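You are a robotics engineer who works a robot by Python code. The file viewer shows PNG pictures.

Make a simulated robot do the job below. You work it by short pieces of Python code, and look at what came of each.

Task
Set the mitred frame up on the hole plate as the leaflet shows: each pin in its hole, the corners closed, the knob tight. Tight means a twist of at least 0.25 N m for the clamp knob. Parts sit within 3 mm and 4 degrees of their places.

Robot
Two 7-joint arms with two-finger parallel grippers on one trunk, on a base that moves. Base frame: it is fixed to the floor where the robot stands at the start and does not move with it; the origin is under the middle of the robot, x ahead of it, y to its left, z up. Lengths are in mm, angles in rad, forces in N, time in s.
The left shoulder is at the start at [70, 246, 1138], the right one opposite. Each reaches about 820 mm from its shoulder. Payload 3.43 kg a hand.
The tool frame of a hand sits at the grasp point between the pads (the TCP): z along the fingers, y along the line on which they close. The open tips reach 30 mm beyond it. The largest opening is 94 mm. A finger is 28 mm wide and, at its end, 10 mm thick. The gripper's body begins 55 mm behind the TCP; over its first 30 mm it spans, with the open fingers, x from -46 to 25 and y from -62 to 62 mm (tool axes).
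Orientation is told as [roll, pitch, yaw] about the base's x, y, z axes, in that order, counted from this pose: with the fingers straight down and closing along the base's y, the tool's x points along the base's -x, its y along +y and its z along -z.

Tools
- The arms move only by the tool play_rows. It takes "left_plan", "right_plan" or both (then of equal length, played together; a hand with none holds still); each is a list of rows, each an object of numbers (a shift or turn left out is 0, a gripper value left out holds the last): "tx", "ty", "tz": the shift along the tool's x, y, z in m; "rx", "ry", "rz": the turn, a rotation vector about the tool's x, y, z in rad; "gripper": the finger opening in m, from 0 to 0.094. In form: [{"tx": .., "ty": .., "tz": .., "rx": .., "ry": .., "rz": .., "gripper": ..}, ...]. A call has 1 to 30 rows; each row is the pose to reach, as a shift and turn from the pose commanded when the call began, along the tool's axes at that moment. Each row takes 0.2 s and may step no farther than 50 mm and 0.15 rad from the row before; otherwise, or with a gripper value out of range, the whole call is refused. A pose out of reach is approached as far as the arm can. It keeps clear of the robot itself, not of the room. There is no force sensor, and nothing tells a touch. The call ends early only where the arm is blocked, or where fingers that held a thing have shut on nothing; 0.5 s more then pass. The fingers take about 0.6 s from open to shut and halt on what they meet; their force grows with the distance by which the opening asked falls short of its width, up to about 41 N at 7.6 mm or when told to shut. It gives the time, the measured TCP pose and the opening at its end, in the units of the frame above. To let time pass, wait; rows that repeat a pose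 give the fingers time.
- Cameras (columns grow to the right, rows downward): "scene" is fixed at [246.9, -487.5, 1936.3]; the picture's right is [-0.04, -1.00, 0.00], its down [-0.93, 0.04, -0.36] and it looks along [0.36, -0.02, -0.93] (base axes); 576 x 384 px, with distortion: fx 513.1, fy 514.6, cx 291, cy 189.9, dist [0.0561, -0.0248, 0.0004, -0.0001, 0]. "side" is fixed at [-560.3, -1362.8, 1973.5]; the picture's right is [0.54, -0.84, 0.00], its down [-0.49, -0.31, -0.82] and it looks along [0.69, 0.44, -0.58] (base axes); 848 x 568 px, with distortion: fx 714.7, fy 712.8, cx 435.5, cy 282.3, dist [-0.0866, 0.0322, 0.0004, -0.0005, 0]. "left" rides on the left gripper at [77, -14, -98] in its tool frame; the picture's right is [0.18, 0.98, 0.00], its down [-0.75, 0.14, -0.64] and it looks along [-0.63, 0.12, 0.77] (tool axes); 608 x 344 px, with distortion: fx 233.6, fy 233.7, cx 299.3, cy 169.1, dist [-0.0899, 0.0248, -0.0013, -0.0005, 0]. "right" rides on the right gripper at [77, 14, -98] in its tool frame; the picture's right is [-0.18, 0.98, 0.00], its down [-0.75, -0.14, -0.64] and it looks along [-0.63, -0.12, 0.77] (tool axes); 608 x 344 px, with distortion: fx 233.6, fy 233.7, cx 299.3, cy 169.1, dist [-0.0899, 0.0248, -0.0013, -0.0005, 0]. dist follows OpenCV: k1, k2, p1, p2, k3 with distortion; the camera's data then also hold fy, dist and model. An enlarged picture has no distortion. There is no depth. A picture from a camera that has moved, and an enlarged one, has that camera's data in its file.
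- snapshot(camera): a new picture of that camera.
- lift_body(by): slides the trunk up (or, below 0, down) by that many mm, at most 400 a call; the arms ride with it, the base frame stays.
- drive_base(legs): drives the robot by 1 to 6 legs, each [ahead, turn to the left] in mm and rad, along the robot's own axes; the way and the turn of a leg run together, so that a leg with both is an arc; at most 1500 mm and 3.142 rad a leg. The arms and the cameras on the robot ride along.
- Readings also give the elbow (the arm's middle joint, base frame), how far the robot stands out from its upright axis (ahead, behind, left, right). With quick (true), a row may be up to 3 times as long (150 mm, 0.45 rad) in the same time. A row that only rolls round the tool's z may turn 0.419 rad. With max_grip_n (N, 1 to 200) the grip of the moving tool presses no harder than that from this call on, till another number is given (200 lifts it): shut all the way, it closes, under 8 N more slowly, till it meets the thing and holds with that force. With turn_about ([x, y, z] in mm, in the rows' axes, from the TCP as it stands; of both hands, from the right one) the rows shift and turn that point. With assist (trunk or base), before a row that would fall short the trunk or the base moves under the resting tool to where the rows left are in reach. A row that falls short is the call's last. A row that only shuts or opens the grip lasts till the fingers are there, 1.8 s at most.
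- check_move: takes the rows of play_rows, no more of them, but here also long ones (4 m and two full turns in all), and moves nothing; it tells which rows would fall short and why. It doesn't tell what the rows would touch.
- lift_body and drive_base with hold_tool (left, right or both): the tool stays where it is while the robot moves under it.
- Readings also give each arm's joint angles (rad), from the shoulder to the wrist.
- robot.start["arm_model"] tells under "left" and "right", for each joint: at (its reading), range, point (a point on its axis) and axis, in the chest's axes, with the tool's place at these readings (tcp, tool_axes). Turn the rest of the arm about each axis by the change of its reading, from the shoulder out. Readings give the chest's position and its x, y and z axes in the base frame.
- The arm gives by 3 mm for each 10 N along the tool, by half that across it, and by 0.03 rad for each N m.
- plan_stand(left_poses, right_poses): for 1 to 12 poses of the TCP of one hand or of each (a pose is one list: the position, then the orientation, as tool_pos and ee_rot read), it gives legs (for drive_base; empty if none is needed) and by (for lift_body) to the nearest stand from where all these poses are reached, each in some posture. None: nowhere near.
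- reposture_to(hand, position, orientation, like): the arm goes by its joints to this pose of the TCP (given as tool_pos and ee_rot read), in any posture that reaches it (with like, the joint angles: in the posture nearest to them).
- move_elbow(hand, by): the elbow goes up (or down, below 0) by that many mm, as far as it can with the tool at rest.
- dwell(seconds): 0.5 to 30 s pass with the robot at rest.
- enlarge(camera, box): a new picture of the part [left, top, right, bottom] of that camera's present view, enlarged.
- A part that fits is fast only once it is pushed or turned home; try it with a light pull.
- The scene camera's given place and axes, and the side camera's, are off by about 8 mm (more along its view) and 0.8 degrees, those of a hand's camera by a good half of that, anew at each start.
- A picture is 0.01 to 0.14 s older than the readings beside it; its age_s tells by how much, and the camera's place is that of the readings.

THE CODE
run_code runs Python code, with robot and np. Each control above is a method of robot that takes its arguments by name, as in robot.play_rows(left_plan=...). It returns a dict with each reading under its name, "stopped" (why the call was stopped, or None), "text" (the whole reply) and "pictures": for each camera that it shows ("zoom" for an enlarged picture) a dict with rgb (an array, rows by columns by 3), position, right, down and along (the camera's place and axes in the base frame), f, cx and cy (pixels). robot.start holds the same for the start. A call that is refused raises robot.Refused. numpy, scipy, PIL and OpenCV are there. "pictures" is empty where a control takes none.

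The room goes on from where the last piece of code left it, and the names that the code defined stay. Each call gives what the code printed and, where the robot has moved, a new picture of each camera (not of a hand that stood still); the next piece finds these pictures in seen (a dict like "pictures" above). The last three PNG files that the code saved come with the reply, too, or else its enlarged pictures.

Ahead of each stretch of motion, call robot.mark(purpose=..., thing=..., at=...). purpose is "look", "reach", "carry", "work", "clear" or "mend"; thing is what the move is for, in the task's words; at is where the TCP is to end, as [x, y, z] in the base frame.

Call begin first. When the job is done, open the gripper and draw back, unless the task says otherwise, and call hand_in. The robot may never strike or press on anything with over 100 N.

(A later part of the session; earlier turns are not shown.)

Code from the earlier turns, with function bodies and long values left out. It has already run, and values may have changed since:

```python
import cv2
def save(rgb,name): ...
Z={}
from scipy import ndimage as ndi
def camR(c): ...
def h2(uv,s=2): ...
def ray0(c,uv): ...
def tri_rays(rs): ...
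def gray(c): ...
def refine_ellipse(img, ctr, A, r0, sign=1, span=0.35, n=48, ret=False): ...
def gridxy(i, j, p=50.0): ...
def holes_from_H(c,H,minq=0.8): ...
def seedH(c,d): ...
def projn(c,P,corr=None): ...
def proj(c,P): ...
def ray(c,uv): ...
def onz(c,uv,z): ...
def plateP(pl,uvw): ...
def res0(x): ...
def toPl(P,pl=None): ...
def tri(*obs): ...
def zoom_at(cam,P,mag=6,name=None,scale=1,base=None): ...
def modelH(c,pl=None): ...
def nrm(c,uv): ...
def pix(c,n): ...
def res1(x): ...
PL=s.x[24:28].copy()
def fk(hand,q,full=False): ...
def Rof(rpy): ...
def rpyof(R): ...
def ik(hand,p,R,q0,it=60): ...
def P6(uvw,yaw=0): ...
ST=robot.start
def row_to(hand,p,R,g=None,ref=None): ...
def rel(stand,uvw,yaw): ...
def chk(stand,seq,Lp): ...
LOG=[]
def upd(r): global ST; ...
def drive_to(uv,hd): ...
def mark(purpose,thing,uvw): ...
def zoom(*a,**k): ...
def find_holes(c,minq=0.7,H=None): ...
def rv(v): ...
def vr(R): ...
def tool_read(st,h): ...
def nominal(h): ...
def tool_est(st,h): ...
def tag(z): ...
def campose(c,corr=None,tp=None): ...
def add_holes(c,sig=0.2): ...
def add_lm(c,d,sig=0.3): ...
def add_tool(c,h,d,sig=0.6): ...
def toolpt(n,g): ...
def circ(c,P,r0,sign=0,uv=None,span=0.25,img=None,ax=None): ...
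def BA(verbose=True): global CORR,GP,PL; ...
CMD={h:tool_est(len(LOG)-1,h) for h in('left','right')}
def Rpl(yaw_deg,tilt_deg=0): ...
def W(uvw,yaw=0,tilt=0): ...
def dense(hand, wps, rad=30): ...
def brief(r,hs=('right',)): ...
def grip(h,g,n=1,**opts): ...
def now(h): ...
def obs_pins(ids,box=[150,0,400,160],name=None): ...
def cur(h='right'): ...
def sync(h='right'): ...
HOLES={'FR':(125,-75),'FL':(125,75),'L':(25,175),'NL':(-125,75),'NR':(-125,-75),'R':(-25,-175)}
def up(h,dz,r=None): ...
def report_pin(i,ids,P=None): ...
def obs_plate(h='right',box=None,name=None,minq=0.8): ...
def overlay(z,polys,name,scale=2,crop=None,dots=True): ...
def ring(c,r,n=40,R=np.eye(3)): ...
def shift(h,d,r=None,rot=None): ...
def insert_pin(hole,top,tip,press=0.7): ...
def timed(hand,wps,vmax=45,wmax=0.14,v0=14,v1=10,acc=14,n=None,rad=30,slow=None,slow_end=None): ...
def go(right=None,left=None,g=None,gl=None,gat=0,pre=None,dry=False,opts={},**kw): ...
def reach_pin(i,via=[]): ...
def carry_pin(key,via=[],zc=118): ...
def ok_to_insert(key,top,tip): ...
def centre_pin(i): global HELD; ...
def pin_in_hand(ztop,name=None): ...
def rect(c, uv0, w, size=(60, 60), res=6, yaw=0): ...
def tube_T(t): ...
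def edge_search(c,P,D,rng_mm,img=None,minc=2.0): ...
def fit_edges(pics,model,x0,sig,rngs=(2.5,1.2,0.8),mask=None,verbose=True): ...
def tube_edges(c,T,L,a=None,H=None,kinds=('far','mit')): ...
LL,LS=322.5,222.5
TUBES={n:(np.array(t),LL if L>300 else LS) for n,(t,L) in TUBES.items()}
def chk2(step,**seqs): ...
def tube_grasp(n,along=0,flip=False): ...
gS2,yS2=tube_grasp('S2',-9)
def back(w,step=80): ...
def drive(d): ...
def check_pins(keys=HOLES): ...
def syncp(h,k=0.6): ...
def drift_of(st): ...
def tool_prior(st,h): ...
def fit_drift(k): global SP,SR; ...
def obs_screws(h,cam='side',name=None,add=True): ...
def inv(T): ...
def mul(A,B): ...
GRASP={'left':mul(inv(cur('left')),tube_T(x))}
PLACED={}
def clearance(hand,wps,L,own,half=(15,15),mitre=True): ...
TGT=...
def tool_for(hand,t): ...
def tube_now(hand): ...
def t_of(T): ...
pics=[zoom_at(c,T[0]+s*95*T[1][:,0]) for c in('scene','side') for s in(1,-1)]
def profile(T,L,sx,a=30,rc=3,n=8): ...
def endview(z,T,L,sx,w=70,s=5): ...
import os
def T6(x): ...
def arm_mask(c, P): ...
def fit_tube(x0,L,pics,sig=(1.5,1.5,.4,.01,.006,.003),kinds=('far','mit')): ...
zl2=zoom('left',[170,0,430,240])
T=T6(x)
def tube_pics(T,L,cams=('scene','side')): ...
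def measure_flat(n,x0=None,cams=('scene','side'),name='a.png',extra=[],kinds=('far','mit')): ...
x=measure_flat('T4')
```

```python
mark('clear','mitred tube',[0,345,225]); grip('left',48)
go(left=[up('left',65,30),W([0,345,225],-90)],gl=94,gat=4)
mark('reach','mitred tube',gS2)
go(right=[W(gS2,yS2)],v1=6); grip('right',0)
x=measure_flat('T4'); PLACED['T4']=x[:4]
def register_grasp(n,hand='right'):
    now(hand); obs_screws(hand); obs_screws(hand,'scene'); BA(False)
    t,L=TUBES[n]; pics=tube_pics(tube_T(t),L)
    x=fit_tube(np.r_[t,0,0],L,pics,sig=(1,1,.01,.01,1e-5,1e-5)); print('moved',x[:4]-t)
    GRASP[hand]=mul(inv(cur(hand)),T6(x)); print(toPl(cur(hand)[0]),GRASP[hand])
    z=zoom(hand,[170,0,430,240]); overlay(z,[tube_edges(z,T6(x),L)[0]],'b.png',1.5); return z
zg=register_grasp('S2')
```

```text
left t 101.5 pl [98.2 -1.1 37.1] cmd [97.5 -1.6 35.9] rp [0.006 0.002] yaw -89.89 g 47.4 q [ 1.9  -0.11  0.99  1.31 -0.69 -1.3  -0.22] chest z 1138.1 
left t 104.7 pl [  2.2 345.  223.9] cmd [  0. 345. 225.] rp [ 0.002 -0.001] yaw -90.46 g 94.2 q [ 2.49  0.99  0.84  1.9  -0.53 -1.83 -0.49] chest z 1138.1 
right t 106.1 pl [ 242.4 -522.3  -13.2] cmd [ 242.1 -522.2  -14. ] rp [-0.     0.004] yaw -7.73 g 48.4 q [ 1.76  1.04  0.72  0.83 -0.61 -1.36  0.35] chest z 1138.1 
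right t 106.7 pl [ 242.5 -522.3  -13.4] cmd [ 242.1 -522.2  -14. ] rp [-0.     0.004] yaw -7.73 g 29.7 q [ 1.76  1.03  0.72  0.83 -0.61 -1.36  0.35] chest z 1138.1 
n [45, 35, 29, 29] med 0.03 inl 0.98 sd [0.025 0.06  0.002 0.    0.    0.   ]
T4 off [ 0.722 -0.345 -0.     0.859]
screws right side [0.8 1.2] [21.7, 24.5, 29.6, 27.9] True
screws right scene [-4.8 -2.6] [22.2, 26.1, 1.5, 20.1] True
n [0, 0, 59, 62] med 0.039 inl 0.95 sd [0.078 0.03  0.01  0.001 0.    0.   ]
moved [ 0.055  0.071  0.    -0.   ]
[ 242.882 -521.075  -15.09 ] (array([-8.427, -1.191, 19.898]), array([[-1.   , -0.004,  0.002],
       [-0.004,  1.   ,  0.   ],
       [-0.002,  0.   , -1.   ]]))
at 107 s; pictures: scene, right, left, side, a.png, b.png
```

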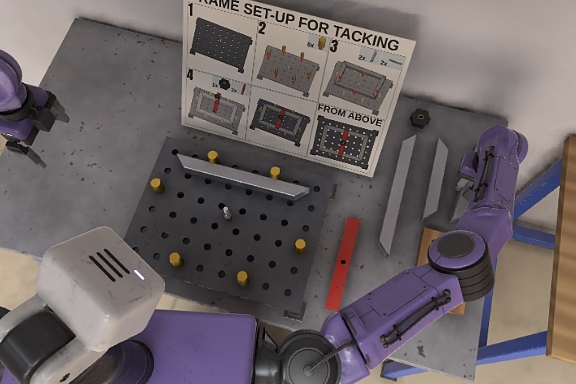

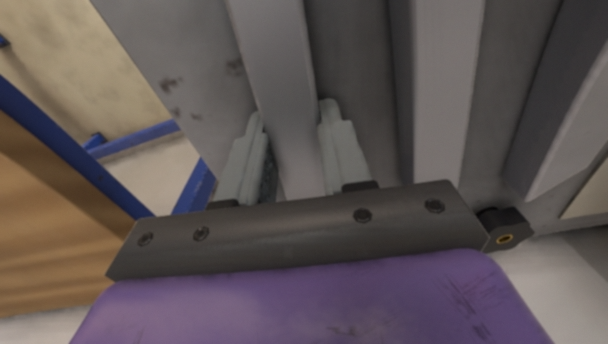

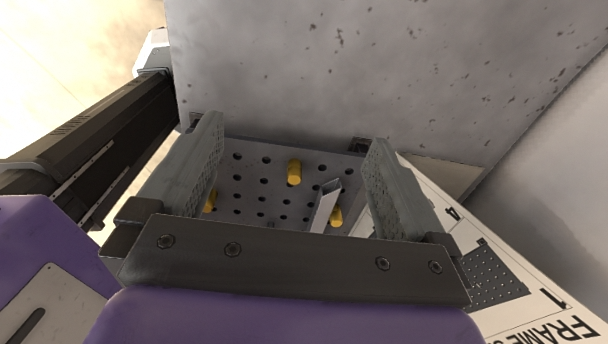

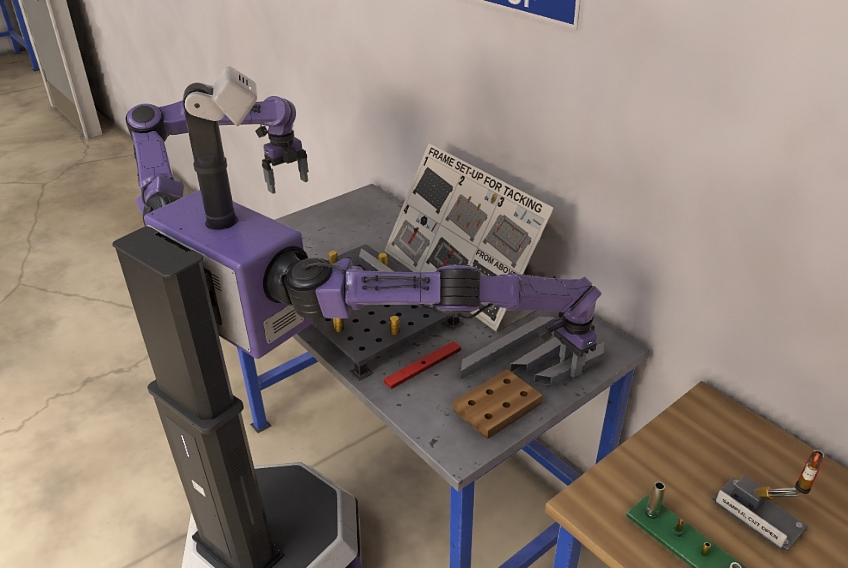

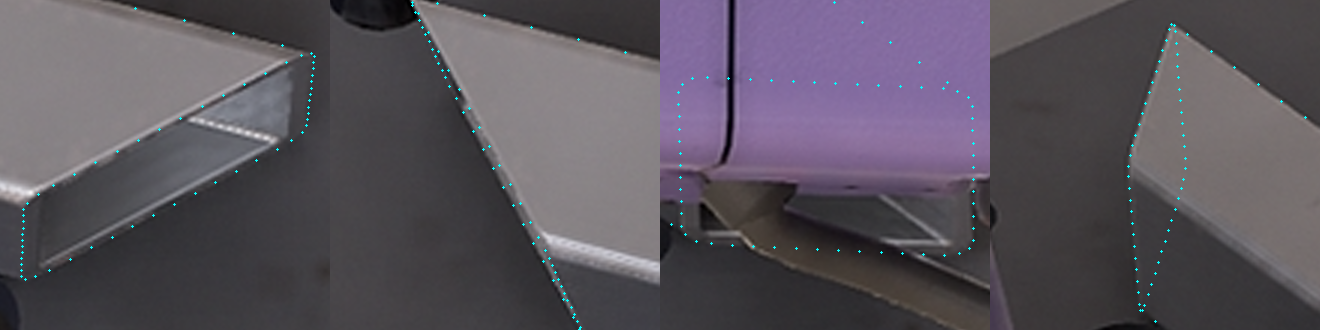

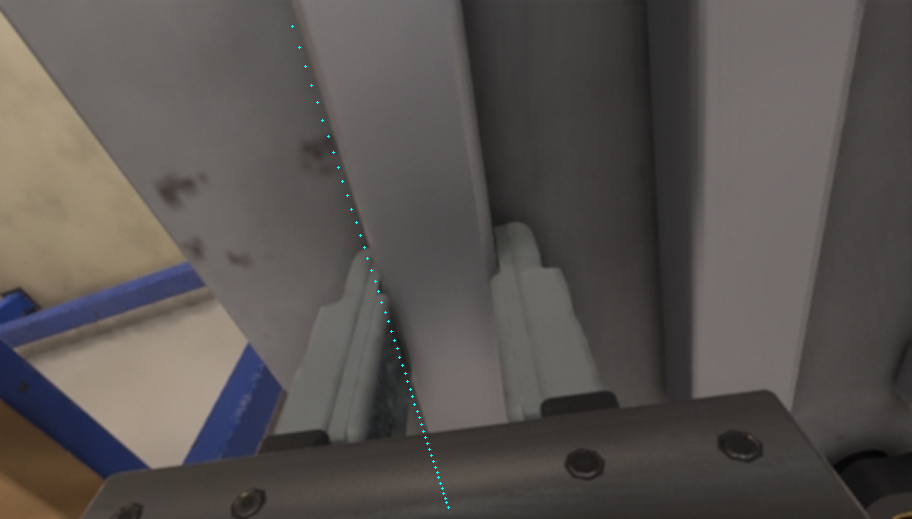

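```python
def square_grasp(hand,x=None,z=21.):
    p,R=GRASP[hand]; GRASP[hand]=(np.array([p[0] if x is None else x,0,z]),np.round(R))
square_grasp('right',-9.0)
def frame_targets(n,t):
    da=t[3]-TGT[n][3]; Rz=rv([0,0,da])[:2,:2]
    return {k:np.r_[t[:2]+Rz@(v[:2]-TGT[n][:2]),15,v[3]+da] for k,v in TGT.items()}
FT=frame_targets('T4',PLACED['T4']); print(FT)
wp=[up('right',45,28),W([70,-400,100],-4)+(90,),W([-10,-100,120],0)+(60,),tool_for('right',FT['S2']+[-8,-2.5,84,0])+(32,),tool_for('right',FT['S2']+[-8,-2.5,7,0])]
clearance('right',wp,LS,'S2'); go(right=wp,dry=True,v0=6,acc=10,v1=5)
```

```text
{'T4': array([96.972, -0.345, 15.   ,  0.001]), 'L': array([-95.528,  -0.51 ,  15.   ,   3.142]), 'S2': array([  0.597, 145.822,  15.   ,   1.572]), 'S1': array([   0.848, -146.678,   15.   ,   -1.57 ])}
{'L': (4.2, 1.0), 'R': (35.0, 0.47), 'stud': (16.0, 0.59), 'plate': (7.0, 1.0), 'block': (27.8, 0.18), 'S1tube': (30.6, 0.18), 'T4tube': (0.0, 0.89)}
25 rows: every row is in reach
at 107 s; pictures: scene, side
```

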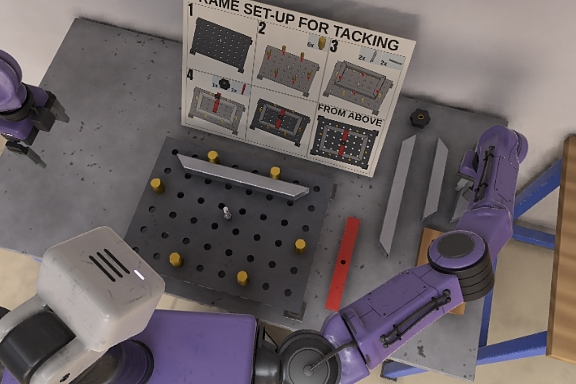

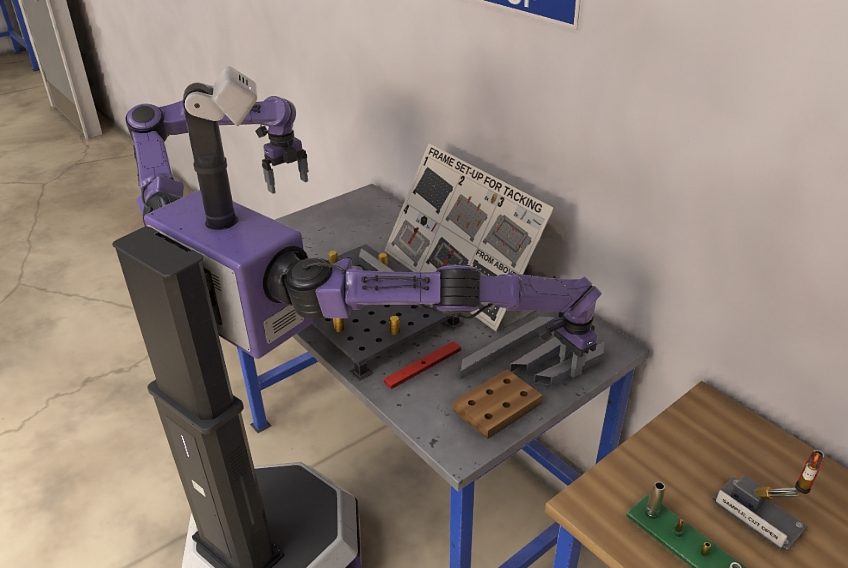

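```python
def clearance(hand,wps,L,own,half=(15,15),mitre=True):
    D,_=dense(hand,wps); xs=np.linspace(-1,1,41)
    B=np.array([[x*(L/2-((half[0]-y) if mitre else 0)),y,z] for x in xs for y in(-half[0],half[0]) for z in(-half[1],half[1])]); best={}
    def boxd(Q,lo,hi): return np.linalg.norm(np.maximum(np.maximum(np.array(lo)-Q,Q-hi),0),axis=1)
    box=lambda *a:boxd(*a).min()
    for i,T in enumerate(D):
        TT=mul(T,GRASP[hand]); Pw=TT[0]+B@TT[1].T; Q=toPl(Pw); d={}
        for k,(c,r,hh) in dict({k:(v,12.5,42) for k,v in HOLES.items()},stud=((0,0),5,68)).items(): d[k]=np.hypot(np.clip(np.linalg.norm(Q[:,:2]-c,axis=1)-r,0,None),np.clip(Q[:,2]-hh,0,None)).min()
        d['plate']=box(Q,[-162,-212,-50],[162,212,0]); d['block']=box(Q,[-62,-553,-50],[108,-436,-22])
        e=np.array([171,0,306.])/350.5; nn=np.array([e[2],0,-e[0]]); q=Q-[210,0,-47]; q[:,0]-=(Q[:,1]+300)*0.03
        d['leaflet']=box(np.c_[q@e,q[:,1],q@nn],[0,-302,0],[355,210,100]); d['knob']=box(Q,[368,-404,-50],[420,-352,-22])
        d['chest']=box((Pw-ST['chest position'])@np.array(ST['chest axes']).T,[-35,-170,-172],[132,170,90])
        for k,(t,l) in TUBES.items():
            if k!=own:
                T2=tube_T(PLACED.get(k,t)); q=(Pw-T2[0])@T2[1]
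                d[k+'tube']=np.maximum(boxd(q,[-l/2,-15,-15],[l/2,15,15]),(np.abs(q[:,0])-(l/2-15+q[:,1]))*.7071).min()
        for k,v in d.items():
            if v<best.get(k,(1e9,))[0]: best[k]=(round(float(v),1),round(i/len(D),2))
    print({k:v for k,v in best.items() if v[0]<40}); return min(v[0] for v in best.values())
assert clearance('right',wp,LS,'S2')>3
mark('carry','mitred tube',toPl(tool_for('right',FT['S2'])[0]))
go(right=wp,v0=6,acc=10,v1=5,slow_end=(42,7))
obs_plate('right',[0,0,608,240],minq=0.7); zl=obs_plate('left',[190,110,400,240],minq=0.7); BA(False)
T=tube_now('right'); print(t_of(T),'want',FT['S2'])
pics=tube_pics(T,LS); zr=zoom('right',[170,0,430,240])
x=fit_tube(t_of(T),LS,pics+[zl,zr],sig=(1.5,1.5,1,.01,.01,.003)); print(x,x[3:]*1e3); T=T6(x); print(mul(inv(cur()),T))
save(np.hstack([endview(z,T,LS,s,55,3) for z,s in zip(pics,(1,-1,1,-1))]),'a.png'); os.remove('tmp.png')
overlay(zl,[tube_edges(zl,T,LS,kinds=('far','low','mit'))[0]],'b.png',2);
```

```text
{'L': (4.2, 1.0), 'R': (35.0, 0.47), 'stud': (16.0, 0.59), 'plate': (7.0, 1.0), 'block': (27.8, 0.18), 'S1tube': (31.8, 0.2), 'T4tube': (3.9, 1.0)}
right t 113.0 pl [-15.5 144.2  43.7] cmd [-16.4 143.3  43. ] rp [-0.004 -0.002] yaw 0.02 g 29.7 q [ 1.94 -0.02  1.09  1.64 -0.84 -1.29  2.04] chest z 1138.7 
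holes 6
holes 9
[ -6.79  143.237  22.579   1.57    0.002  -0.004] want [  0.597 145.822  15.      1.572]
n [0, 15, 0, 0, 54, 23] med 0.032 inl 0.96 sd [0.09  0.087 0.09  0.001 0.001 0.003]
[ -6.514 143.235  23.099   1.568   0.001  -0.002] [1568.288    1.008   -2.072]
(array([-9.278, -0.004, 20.48 ]), array([[-1.   , -0.002, -0.001],
       [-0.002,  1.   , -0.002],
       [ 0.001, -0.002, -1.   ]]))
at 113 s; pictures: scene, right, side, a.png, b.png
```

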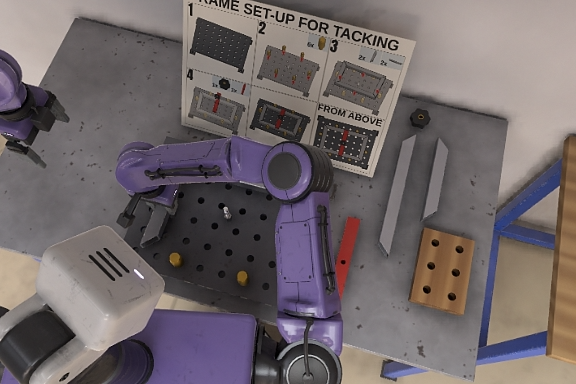

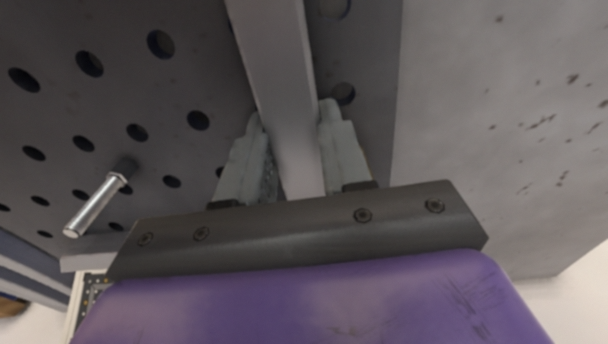

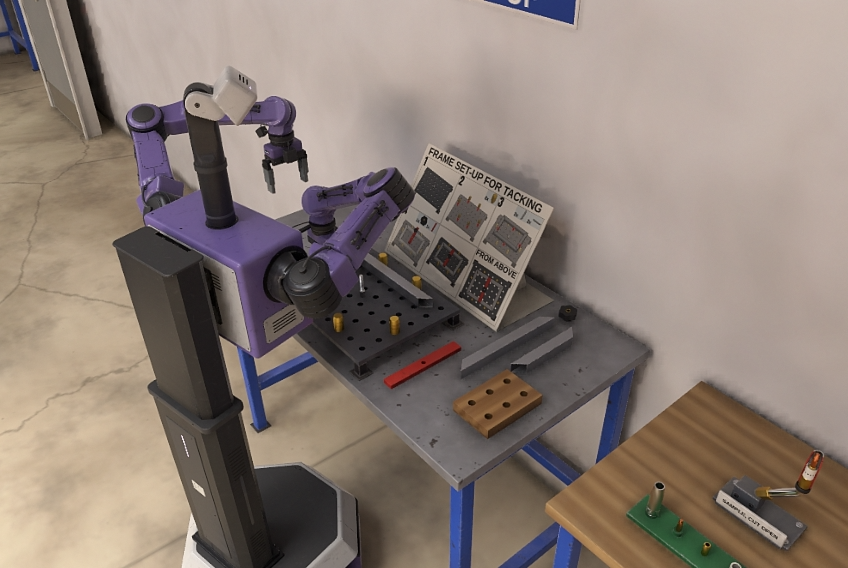

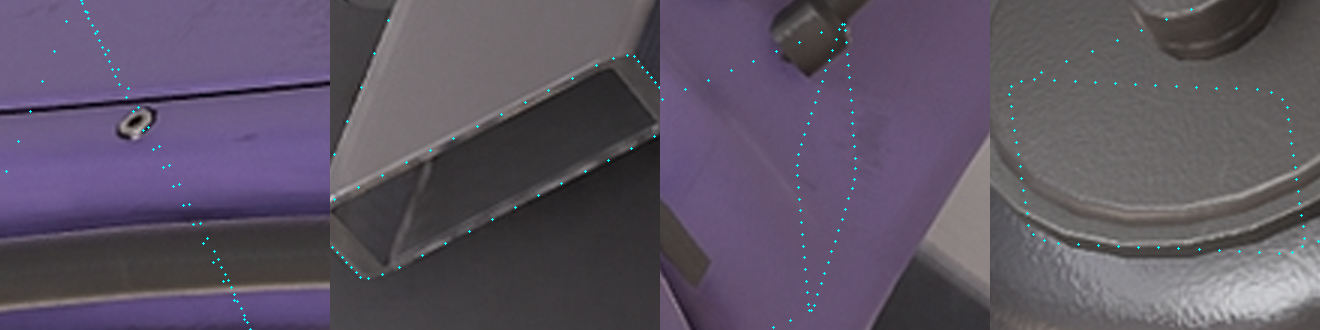

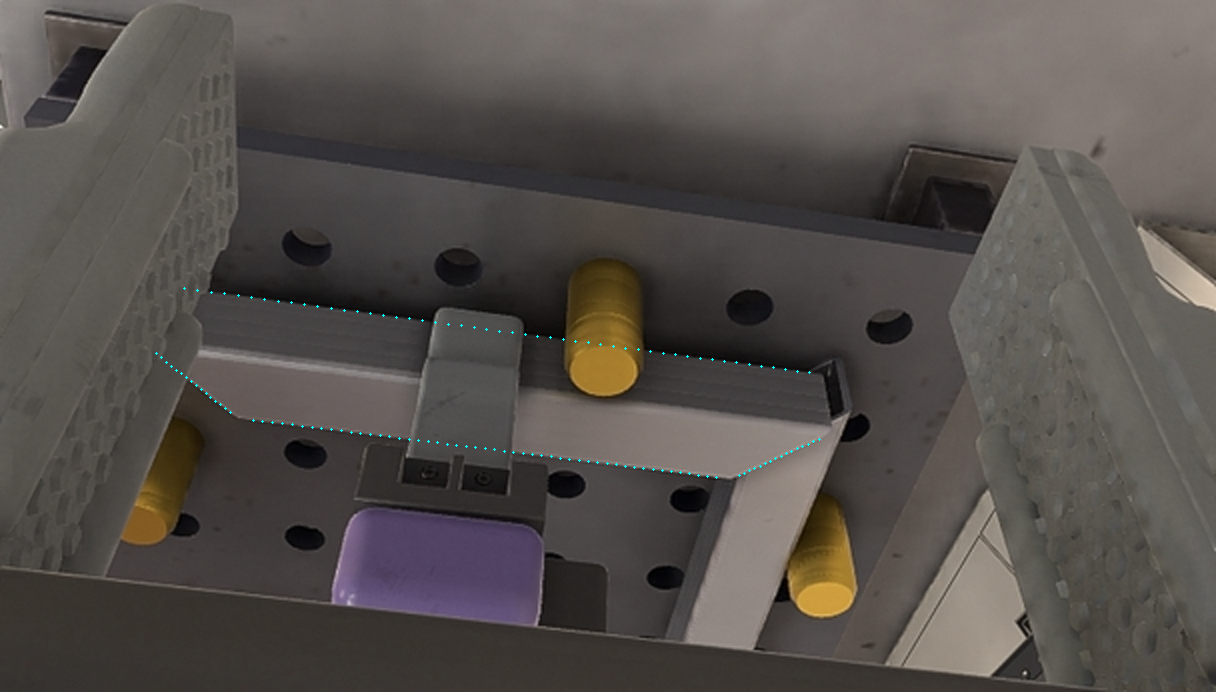

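```python
def seat(hand,x,want,over=0.1,lead=1.8):
    d=np.array(want[:3])-x[:3]; da=(want[3]-x[3]+np.pi)%(2*np.pi)-np.pi; print('corr',d,da)
    go(**{hand:[shift(hand,[d[0],d[1],min(d[2]+lead,0)],0.8,rot=[0,0,da]),shift(hand,[d[0],d[1],d[2]-over],rot=[0,0,da])]},vmax=4,v0=2,v1=1,acc=2,slow_end=(2,1))
seat('right',x,FT['S2']+[-0.15,0.15,0,0])
def look_S2():
    obs_plate('right',[0,0,608,240],minq=0.7); zl=obs_plate('left',[190,110,400,240],minq=0.7); BA(False)
    T=tube_now('right'); print(t_of(T)); pics=tube_pics(T,LS,('scene',)); zr=zoom('right',[170,0,430,240])
    x=fit_tube(t_of(T),LS,pics+[zl,zr],sig=(1.5,1.5,1,.01,.01,.003)); print(x,x[3:]*1e3,'off',x[:4]-FT['S2'])
    zoom_at('left',plateP(PL,[96,146,30]),10,'a.png',1.5,base=now('left')); return x
x=look_S2(); measure_flat('T4',PLACED['T4'],name=None);
```

```text
corr [ 6.961  2.738 -8.099] 0.003367596507947823
right t 114.3 pl [ -9.  145.7  36.6] cmd [ -9.1 146.   34.6] rp [-0.005 -0.001] yaw 0.29 g 29.7 q [ 1.91 -0.03  1.08  1.6  -0.84 -1.28  2.01] chest z 1138.7 
holes 6
holes 8
[ -0.356 146.113  14.699   1.575   0.002  -0.004]
n [0, 13, 58, 23] med 0.043 inl 0.95 sd [0.093 0.094 0.094 0.001 0.001 0.005]
[ -0.055 146.222  15.499   1.574   0.002   0.008] [1573.64     1.628    7.975] off [-0.651  0.4    0.499  0.002]
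n [0, 0, 57, 58] med 0.03 inl 0.97 sd [0.034 0.109 0.002 0.    0.    0.   ]
T4 off [ 0.606 -4.085 -0.     0.486]
at 114 s; pictures: scene, right, side, a.png
```

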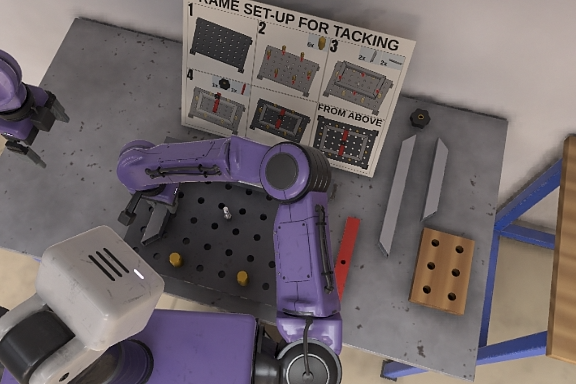

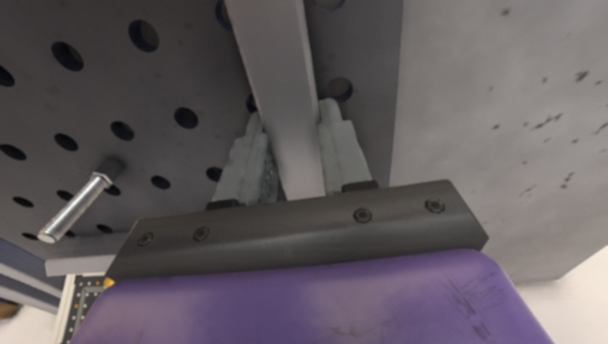

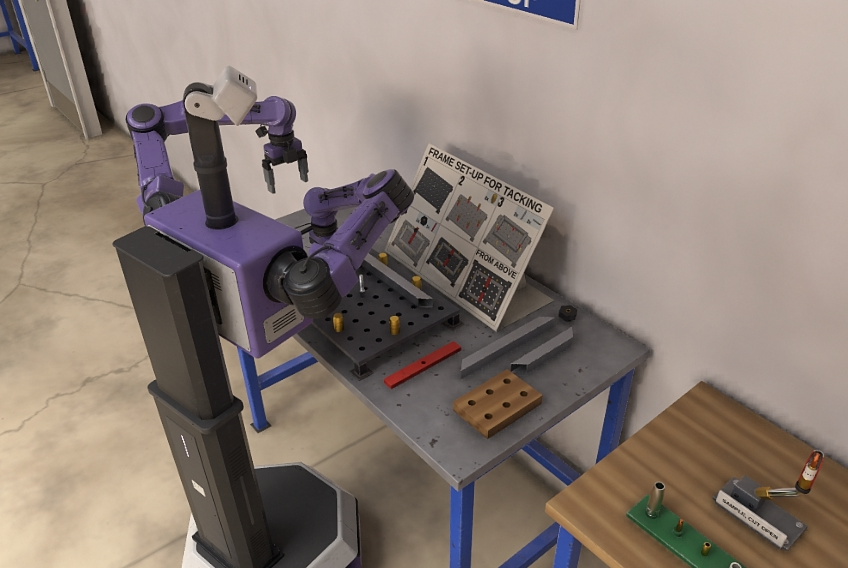

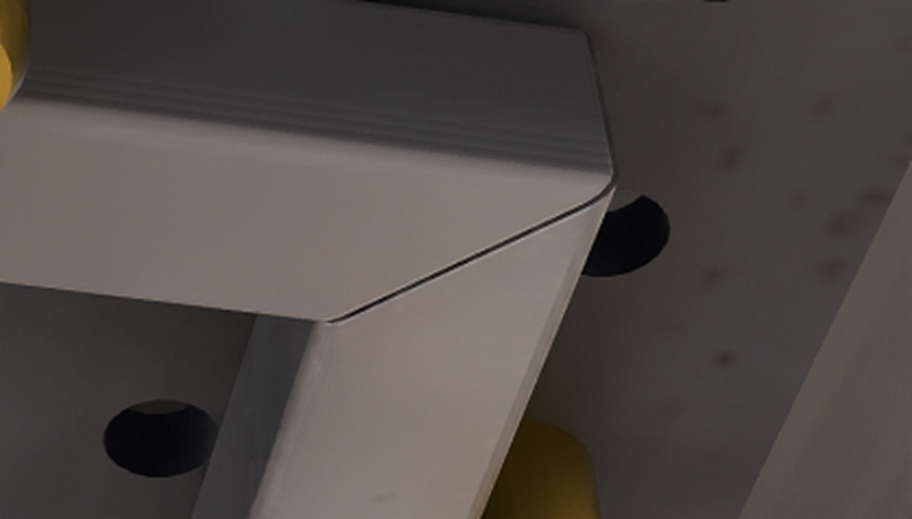

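```python
mark('work','mitred tube',toPl(tool_for('right',FT['S2'])[0]))
go(right=[shift('right',[0.7,-0.4,-0.2],rot=[0,0,-.0015])],vmax=1,v0=1,v1=1,acc=2)
x=look_S2(); T=tube_T(PLACED['T4']); z=zoom_at('side',T[0]+T[1][:,0]*130); save(endview(z,T,LL,1,70,4),'b.png'); os.remove('tmp.png')
```

```text
right t 114.9 pl [ -8.2 145.4  36.4] cmd [ -8.2 145.6  34.2] rp [-0.003 -0.001] yaw 0.39 g 29.7 q [ 1.91 -0.03  1.08  1.6  -0.84 -1.28  2.01] chest z 1138.7 
holes 7
holes 8
[  0.108 146.076  14.274   1.577   0.001  -0.003]
n [0, 14, 58, 22] med 0.045 inl 0.95 sd [0.096 0.096 0.098 0.001 0.001 0.006]
[  0.237 146.296  15.259   1.576   0.      0.016] [1576.239    0.448   16.042] off [-0.359  0.474  0.259  0.005]
at 115 s; pictures: scene, side, a.png, b.png
```

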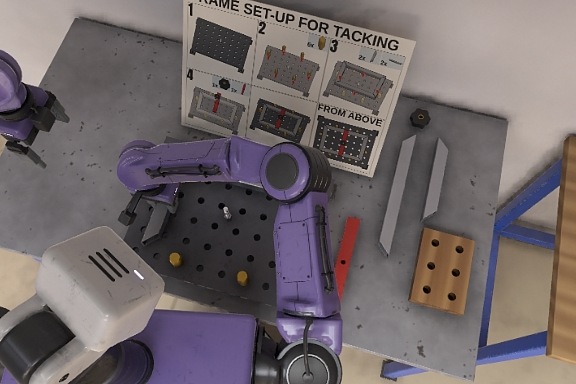

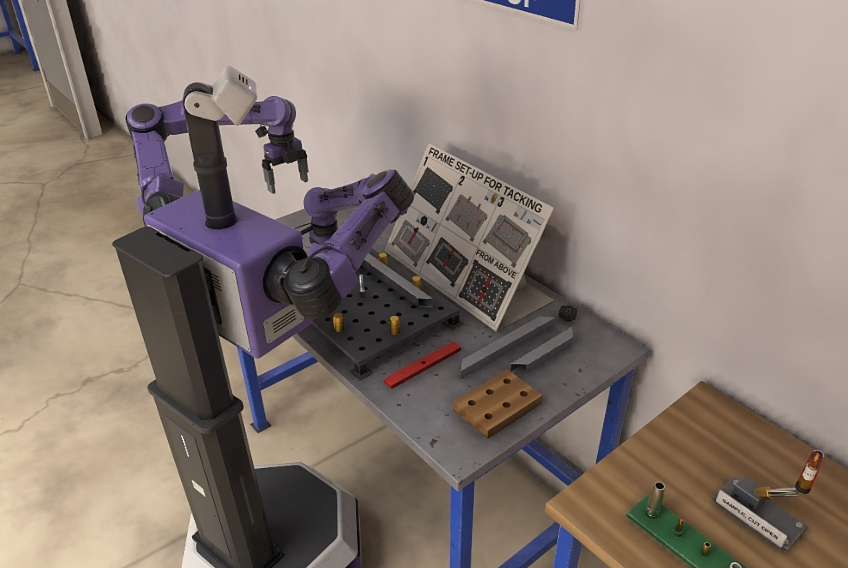

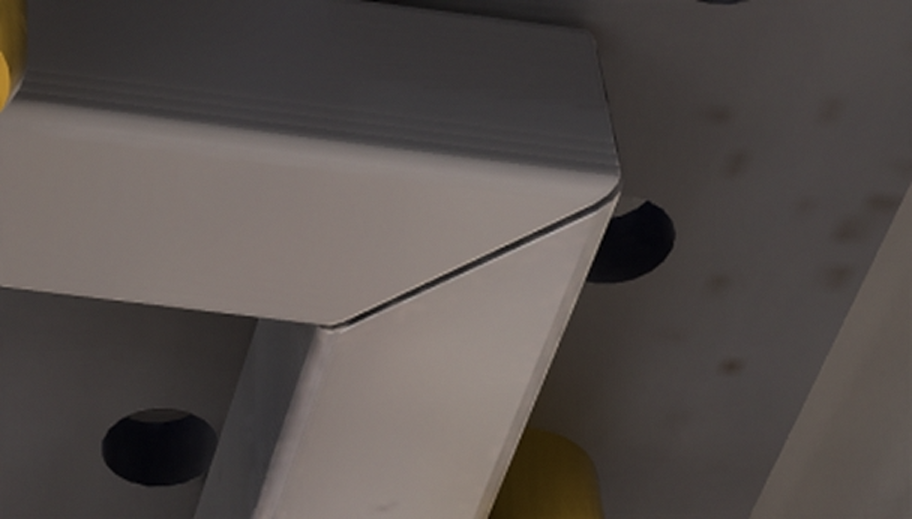

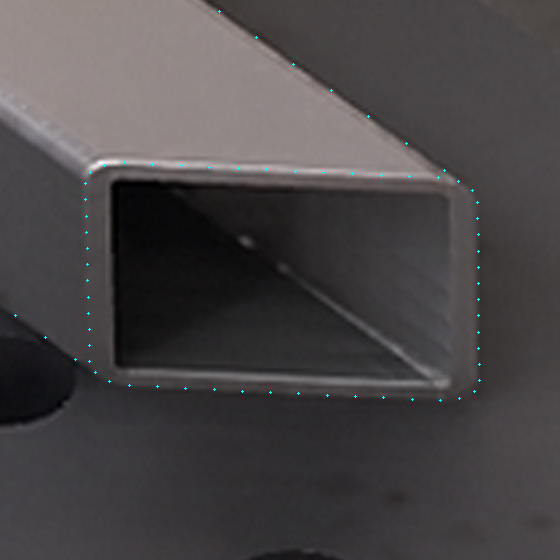

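```python
zz=Z['d_plate']; 
zf=zoom('side',[455,250,520,320],'a.png',1.5)
z5=zoom('scene',[308,115,384,175],'b.png',1.5)
print(Z['s_tubes']['rgb'].shape)
```

```text
(384, 576, 3)
at 115 s; pictures: a.png, b.png
```

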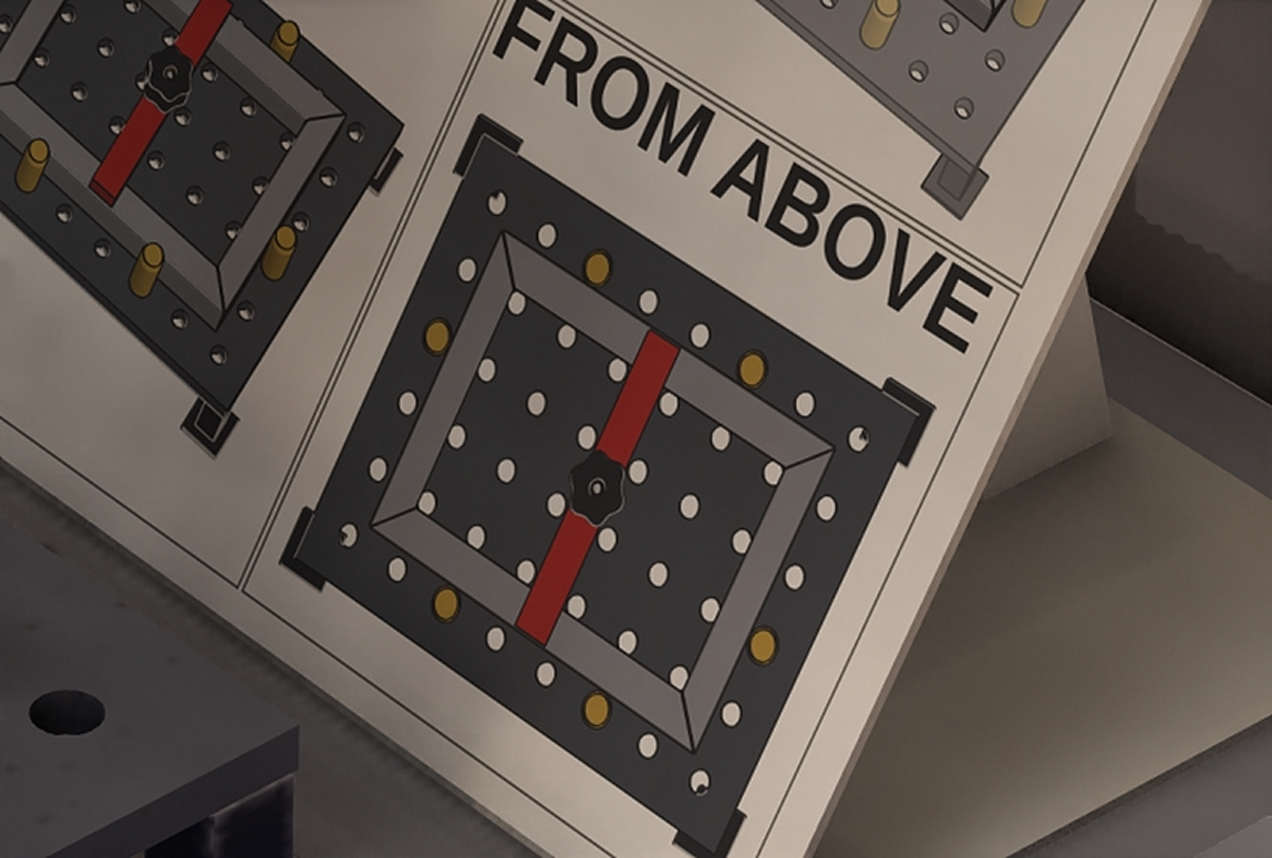

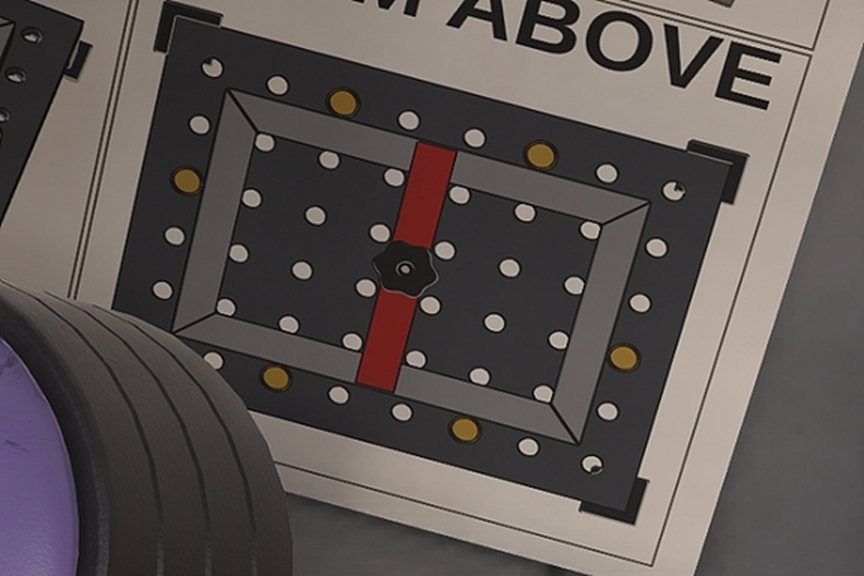

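```python
sd={(1,0):(547,235),(6,0):(805,404),(1,5):(397,569),(6,5):(647,745),(0,1):(467,269),(7,4):(731,714)}
H=cv2.findHomography(np.array([gridxy(*k) for k in sd]),h2(np.array(list(sd.values())),1.5))[0]; img=gray(zf)
f=lambda q:cv2.perspectiveTransform(np.asarray(q,float).reshape(1,-1,2),H)[0]
src=[];dst=[]
for k in [(1,0),(3,0),(4,0),(6,0),(1,5),(3,5),(4,5),(6,5),(0,1),(0,3),(0,4),(7,1),(7,2),(7,4),(2,2),(2,3),(5,2),(5,3)]:
    q=gridxy(*k); e=f([q,q+[1,0],q+[0,1]]); r=refine_ellipse(img,e[0],np.c_[e[1]-e[0],e[2]-e[0]],7.6,-1); src.append(q); dst.append(r[0])
print(r); H=cv2.findHomography(np.array(src),np.array(dst))[0]
X,Y=np.meshgrid(np.arange(-210,210,1/3),np.arange(-160,160,1/3)); uv=f(np.c_[-Y.ravel(),-X.ravel()]).reshape(*X.shape,2).astype(np.float32)
im=cv2.remap(zf['rgb'],uv[...,0],uv[...,1],cv2.INTER_CUBIC); save(np.clip(im*1.5,0,255),'a.png'); g=im.astype(float).mean(2)
def edges1(prof,ax):
    d=np.gradient(ndi.gaussian_filter1d(prof,1)); from scipy.signal import find_peaks
    return [(round(float(ax[i]),1),round(float(d[i]),1)) for i in find_peaks(np.abs(d),height=2)[0]]
print(edges1(g[:,(np.abs(np.abs(X[0])-100)<12)].mean(1),-Y[:,0])); print(edges1(g[(np.abs(np.abs(Y[:,0])-50)<12)].mean(0),-X[0]))
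```

```text
(array([438.501, 382.481]), np.float64(7.257593888537997), 0.875, 7.422387482277323)
[(159.0, 6.9), (113.0, -6.2), (111.0, 13.7), (85.0, 2.1), (83.3, -15.4), (81.3, 6.9), (-81.0, -6.7), (-83.0, 16.0), (-85.0, -2.1), (-111.0, -13.7), (-113.0, 6.0), (-158.7, -7.8)]
[(208.7, 4.9), (163.3, -4.7), (160.7, 10.1), (133.0, -11.0), (131.0, 4.4), (16.3, -4.0), (14.0, 6.0), (-14.0, -6.2), (-16.0, 4.5), (-131.0, -5.5), (-133.0, 12.2), (-160.7, -13.1), (-163.0, 5.7), (-208.3, -7.3)]
at 115 s; pictures: a.png
```

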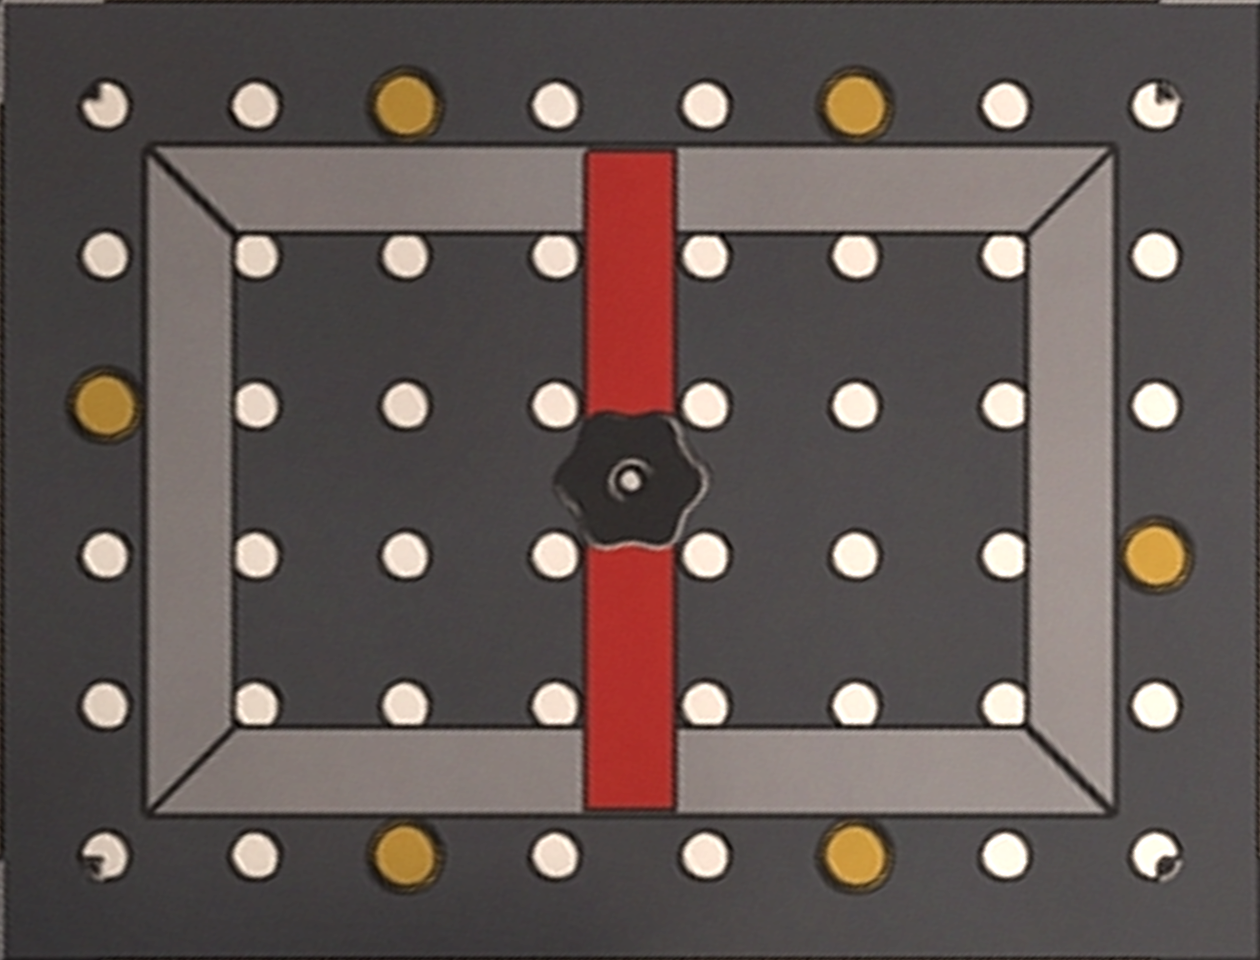

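```python
TGT={'T4':np.array([97.,0,15,0]),'L':np.array([-97.,0,15,np.pi]),'S2':np.array([0,147.,15,np.pi/2]),'S1':np.array([0,-147.,15,-np.pi/2])}; FT=TGT
go(right=[shift('right',[-0.7,1.2,0.2],rot=[0,0,-.001])],vmax=1,v0=1,v1=1,acc=2)
x=look_S2()
```

```text
right t 115.4 pl [ -7.1 147.2  36.2] cmd [ -8.7 146.8  34.4] rp [-0.005 -0.001] yaw 0.26 g 29.7 q [ 1.91 -0.03  1.08  1.6  -0.84 -1.28  2.01] chest z 1138.7 
holes 6
holes 8
[  0.842 145.95   14.213   1.578   0.001  -0.004]
n [0, 14, 58, 24] med 0.062 inl 0.9 sd [0.104 0.111 0.112 0.001 0.001 0.006]
[  0.834 146.184  15.417   1.579   0.002   0.006] [1578.655    2.288    5.596] off [ 0.834 -0.816  0.417  0.008]
at 115 s; pictures: scene, side, a.png
```

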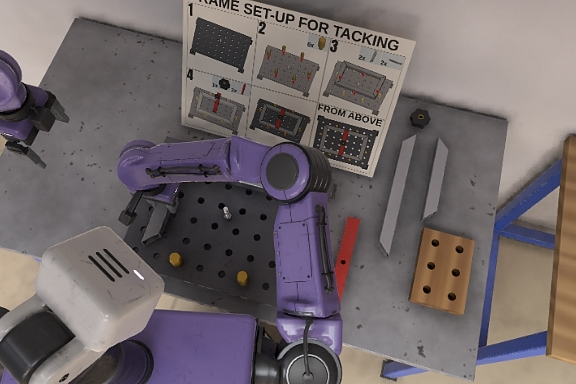

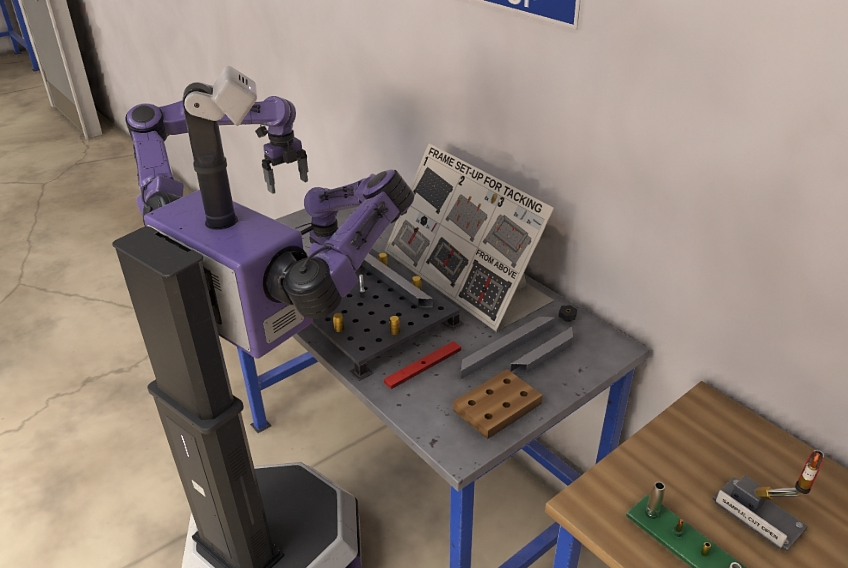

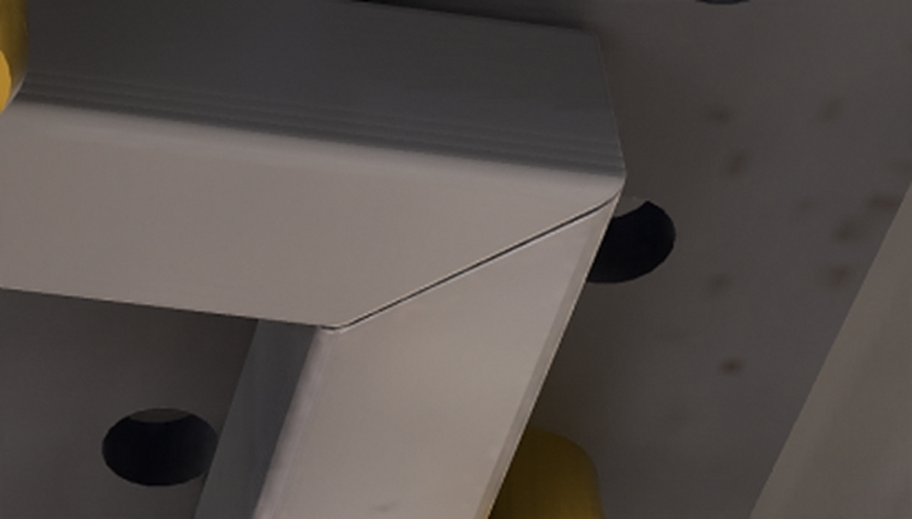

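```python
def dwell(s=0.6,h='right'): brief(upd(robot.dwell(seconds=s)),[h])
dwell(1.0); x=look_S2()
```

```text
right t 116.4 pl [ -6.8 147.4  34.8] cmd [ -8.6 146.8  34.3] rp [-0.005 -0.001] yaw 0.26 g 29.7 q [ 1.91 -0.03  1.08  1.6  -0.84 -1.28  2.01] chest z 1138.7 
holes 5
holes 8
[  0.705 146.601  14.244   1.577   0.001  -0.004]
n [0, 15, 58, 22] med 0.039 inl 0.99 sd [0.087 0.096 0.097 0.001 0.001 0.005]
[  0.866 146.8    15.27    1.576   0.001   0.01 ] [1576.196    0.75    10.263] off [ 0.866 -0.2    0.27   0.005]
at 116 s; pictures: scene, side, a.png
```

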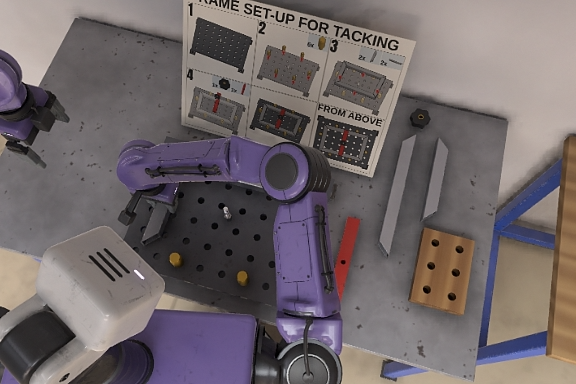

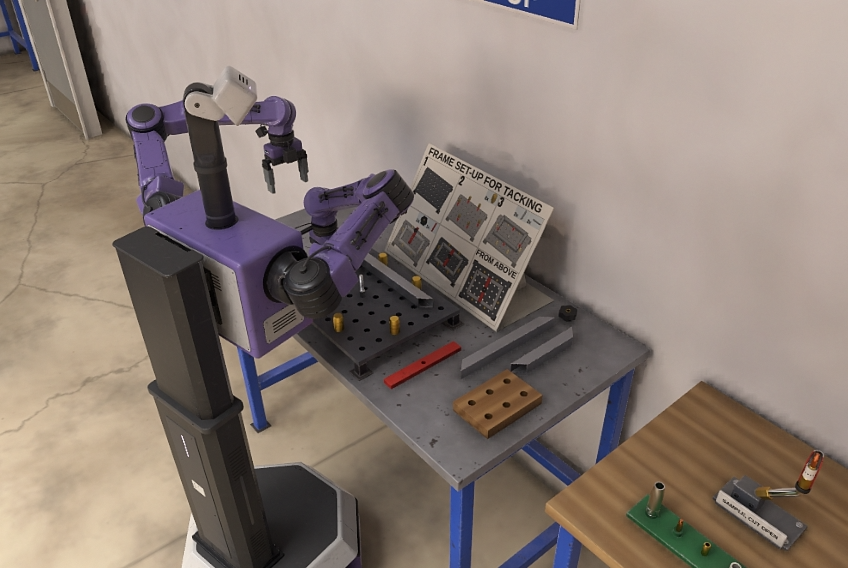

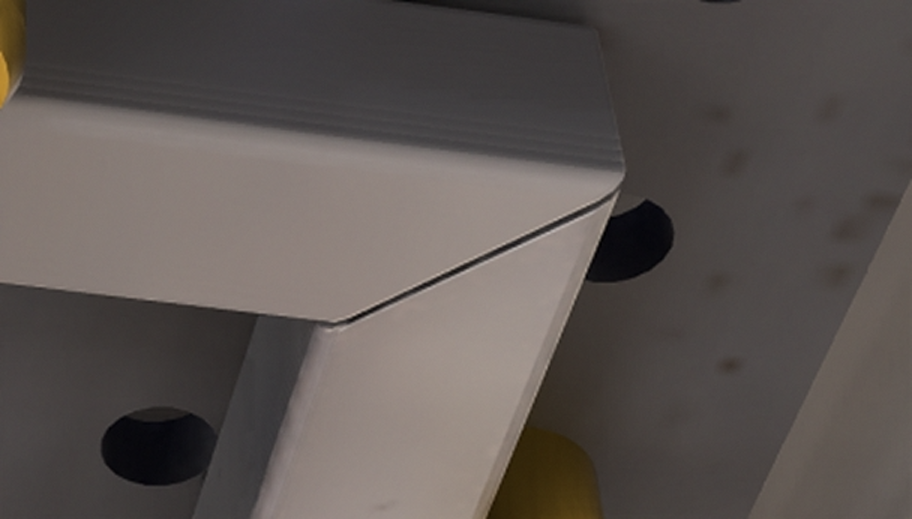

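```python
PLACED['S2']=np.r_[x[:2],15,x[3]]
gS1,yS1=tube_grasp('S1',-9); print(gS1,yS1)
mark('clear','mitred tube',toPl(CMD['right'][0])); grip('right',48)
mark('reach','mitred tube',gS1)
CMD['right']=(CMD['right'][0]+[0,0,1.0],CMD['right'][1])
go(right=[up('right',62,25),W([60,0,112],0)+(70,),W([150,-330,85],0)+(70,),W(gS1+[0,0,62],yS1)+(25,),W(gS1,yS1)],v1=6)
grip('right',0)
zl=obs_plate('left',[190,110,400,240],minq=0.7)
zg=register_grasp('S1')
for n in('T4','S2'): PLACED[n]=measure_flat(n,PLACED[n],extra=[zl])[:4]
```

```text
[ 229.02  -443.863  -14.   ] -0.1449665952913506
right t 116.9 pl [ -7.5 147.7  34.6] cmd [ -8.5 146.8  34.3] rp [-0.003  0.   ] yaw -0.26 g 47.7 q [ 1.91 -0.03  1.07  1.6  -0.84 -1.28  2.02] chest z 1138.7 
right t 121.4 pl [ 230.2 -443.9  -14.5] cmd [ 229.  -443.9  -14. ] rp [-0.003  0.002] yaw -0.26 g 47.7 q [ 1.8   1.14  0.87  1.18 -0.89 -1.37  0.55] chest z 1136.4 
right t 122.3 pl [ 230.1 -443.9  -14.7] cmd [ 229.  -443.9  -14. ] rp [-0.003  0.   ] yaw -0.26 g 29.6 q [ 1.8   1.14  0.87  1.18 -0.89 -1.37  0.55] chest z 1136.4 
holes 11
screws right side [-0.8 -0.8] [29.1, 26.1, 28.7, 30.8] True
screws right scene [-1.  -0.6] [28.7, 31.6, 0.2, 2.6] False
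n [0, 18, 57, 58] med 0.047 inl 0.96 sd [0.088 0.036 0.01  0.001 0.    0.   ]
moved [-0.233  0.186  0.    -0.002]
[ 229.881 -443.693  -14.292] (array([-7.886,  0.076, 20.717]), array([[-1.   , -0.002, -0.001],
       [-0.002,  1.   , -0.003],
       [ 0.001, -0.003, -1.   ]]))
n [45, 44, 32, 31, 35] med 0.052 inl 0.97 sd [0.024 0.057 0.002 0.    0.    0.   ]
T4 off [-0.046 -0.194  0.     0.697]
n [51, 46, 39, 40, 79] med 0.054 inl 0.87 sd [0.066 0.022 0.002 0.    0.    0.   ]
S2 off [ 1.637 -0.331  0.     5.022]
at 122 s; pictures: scene, right, side, b.png, a.png
```

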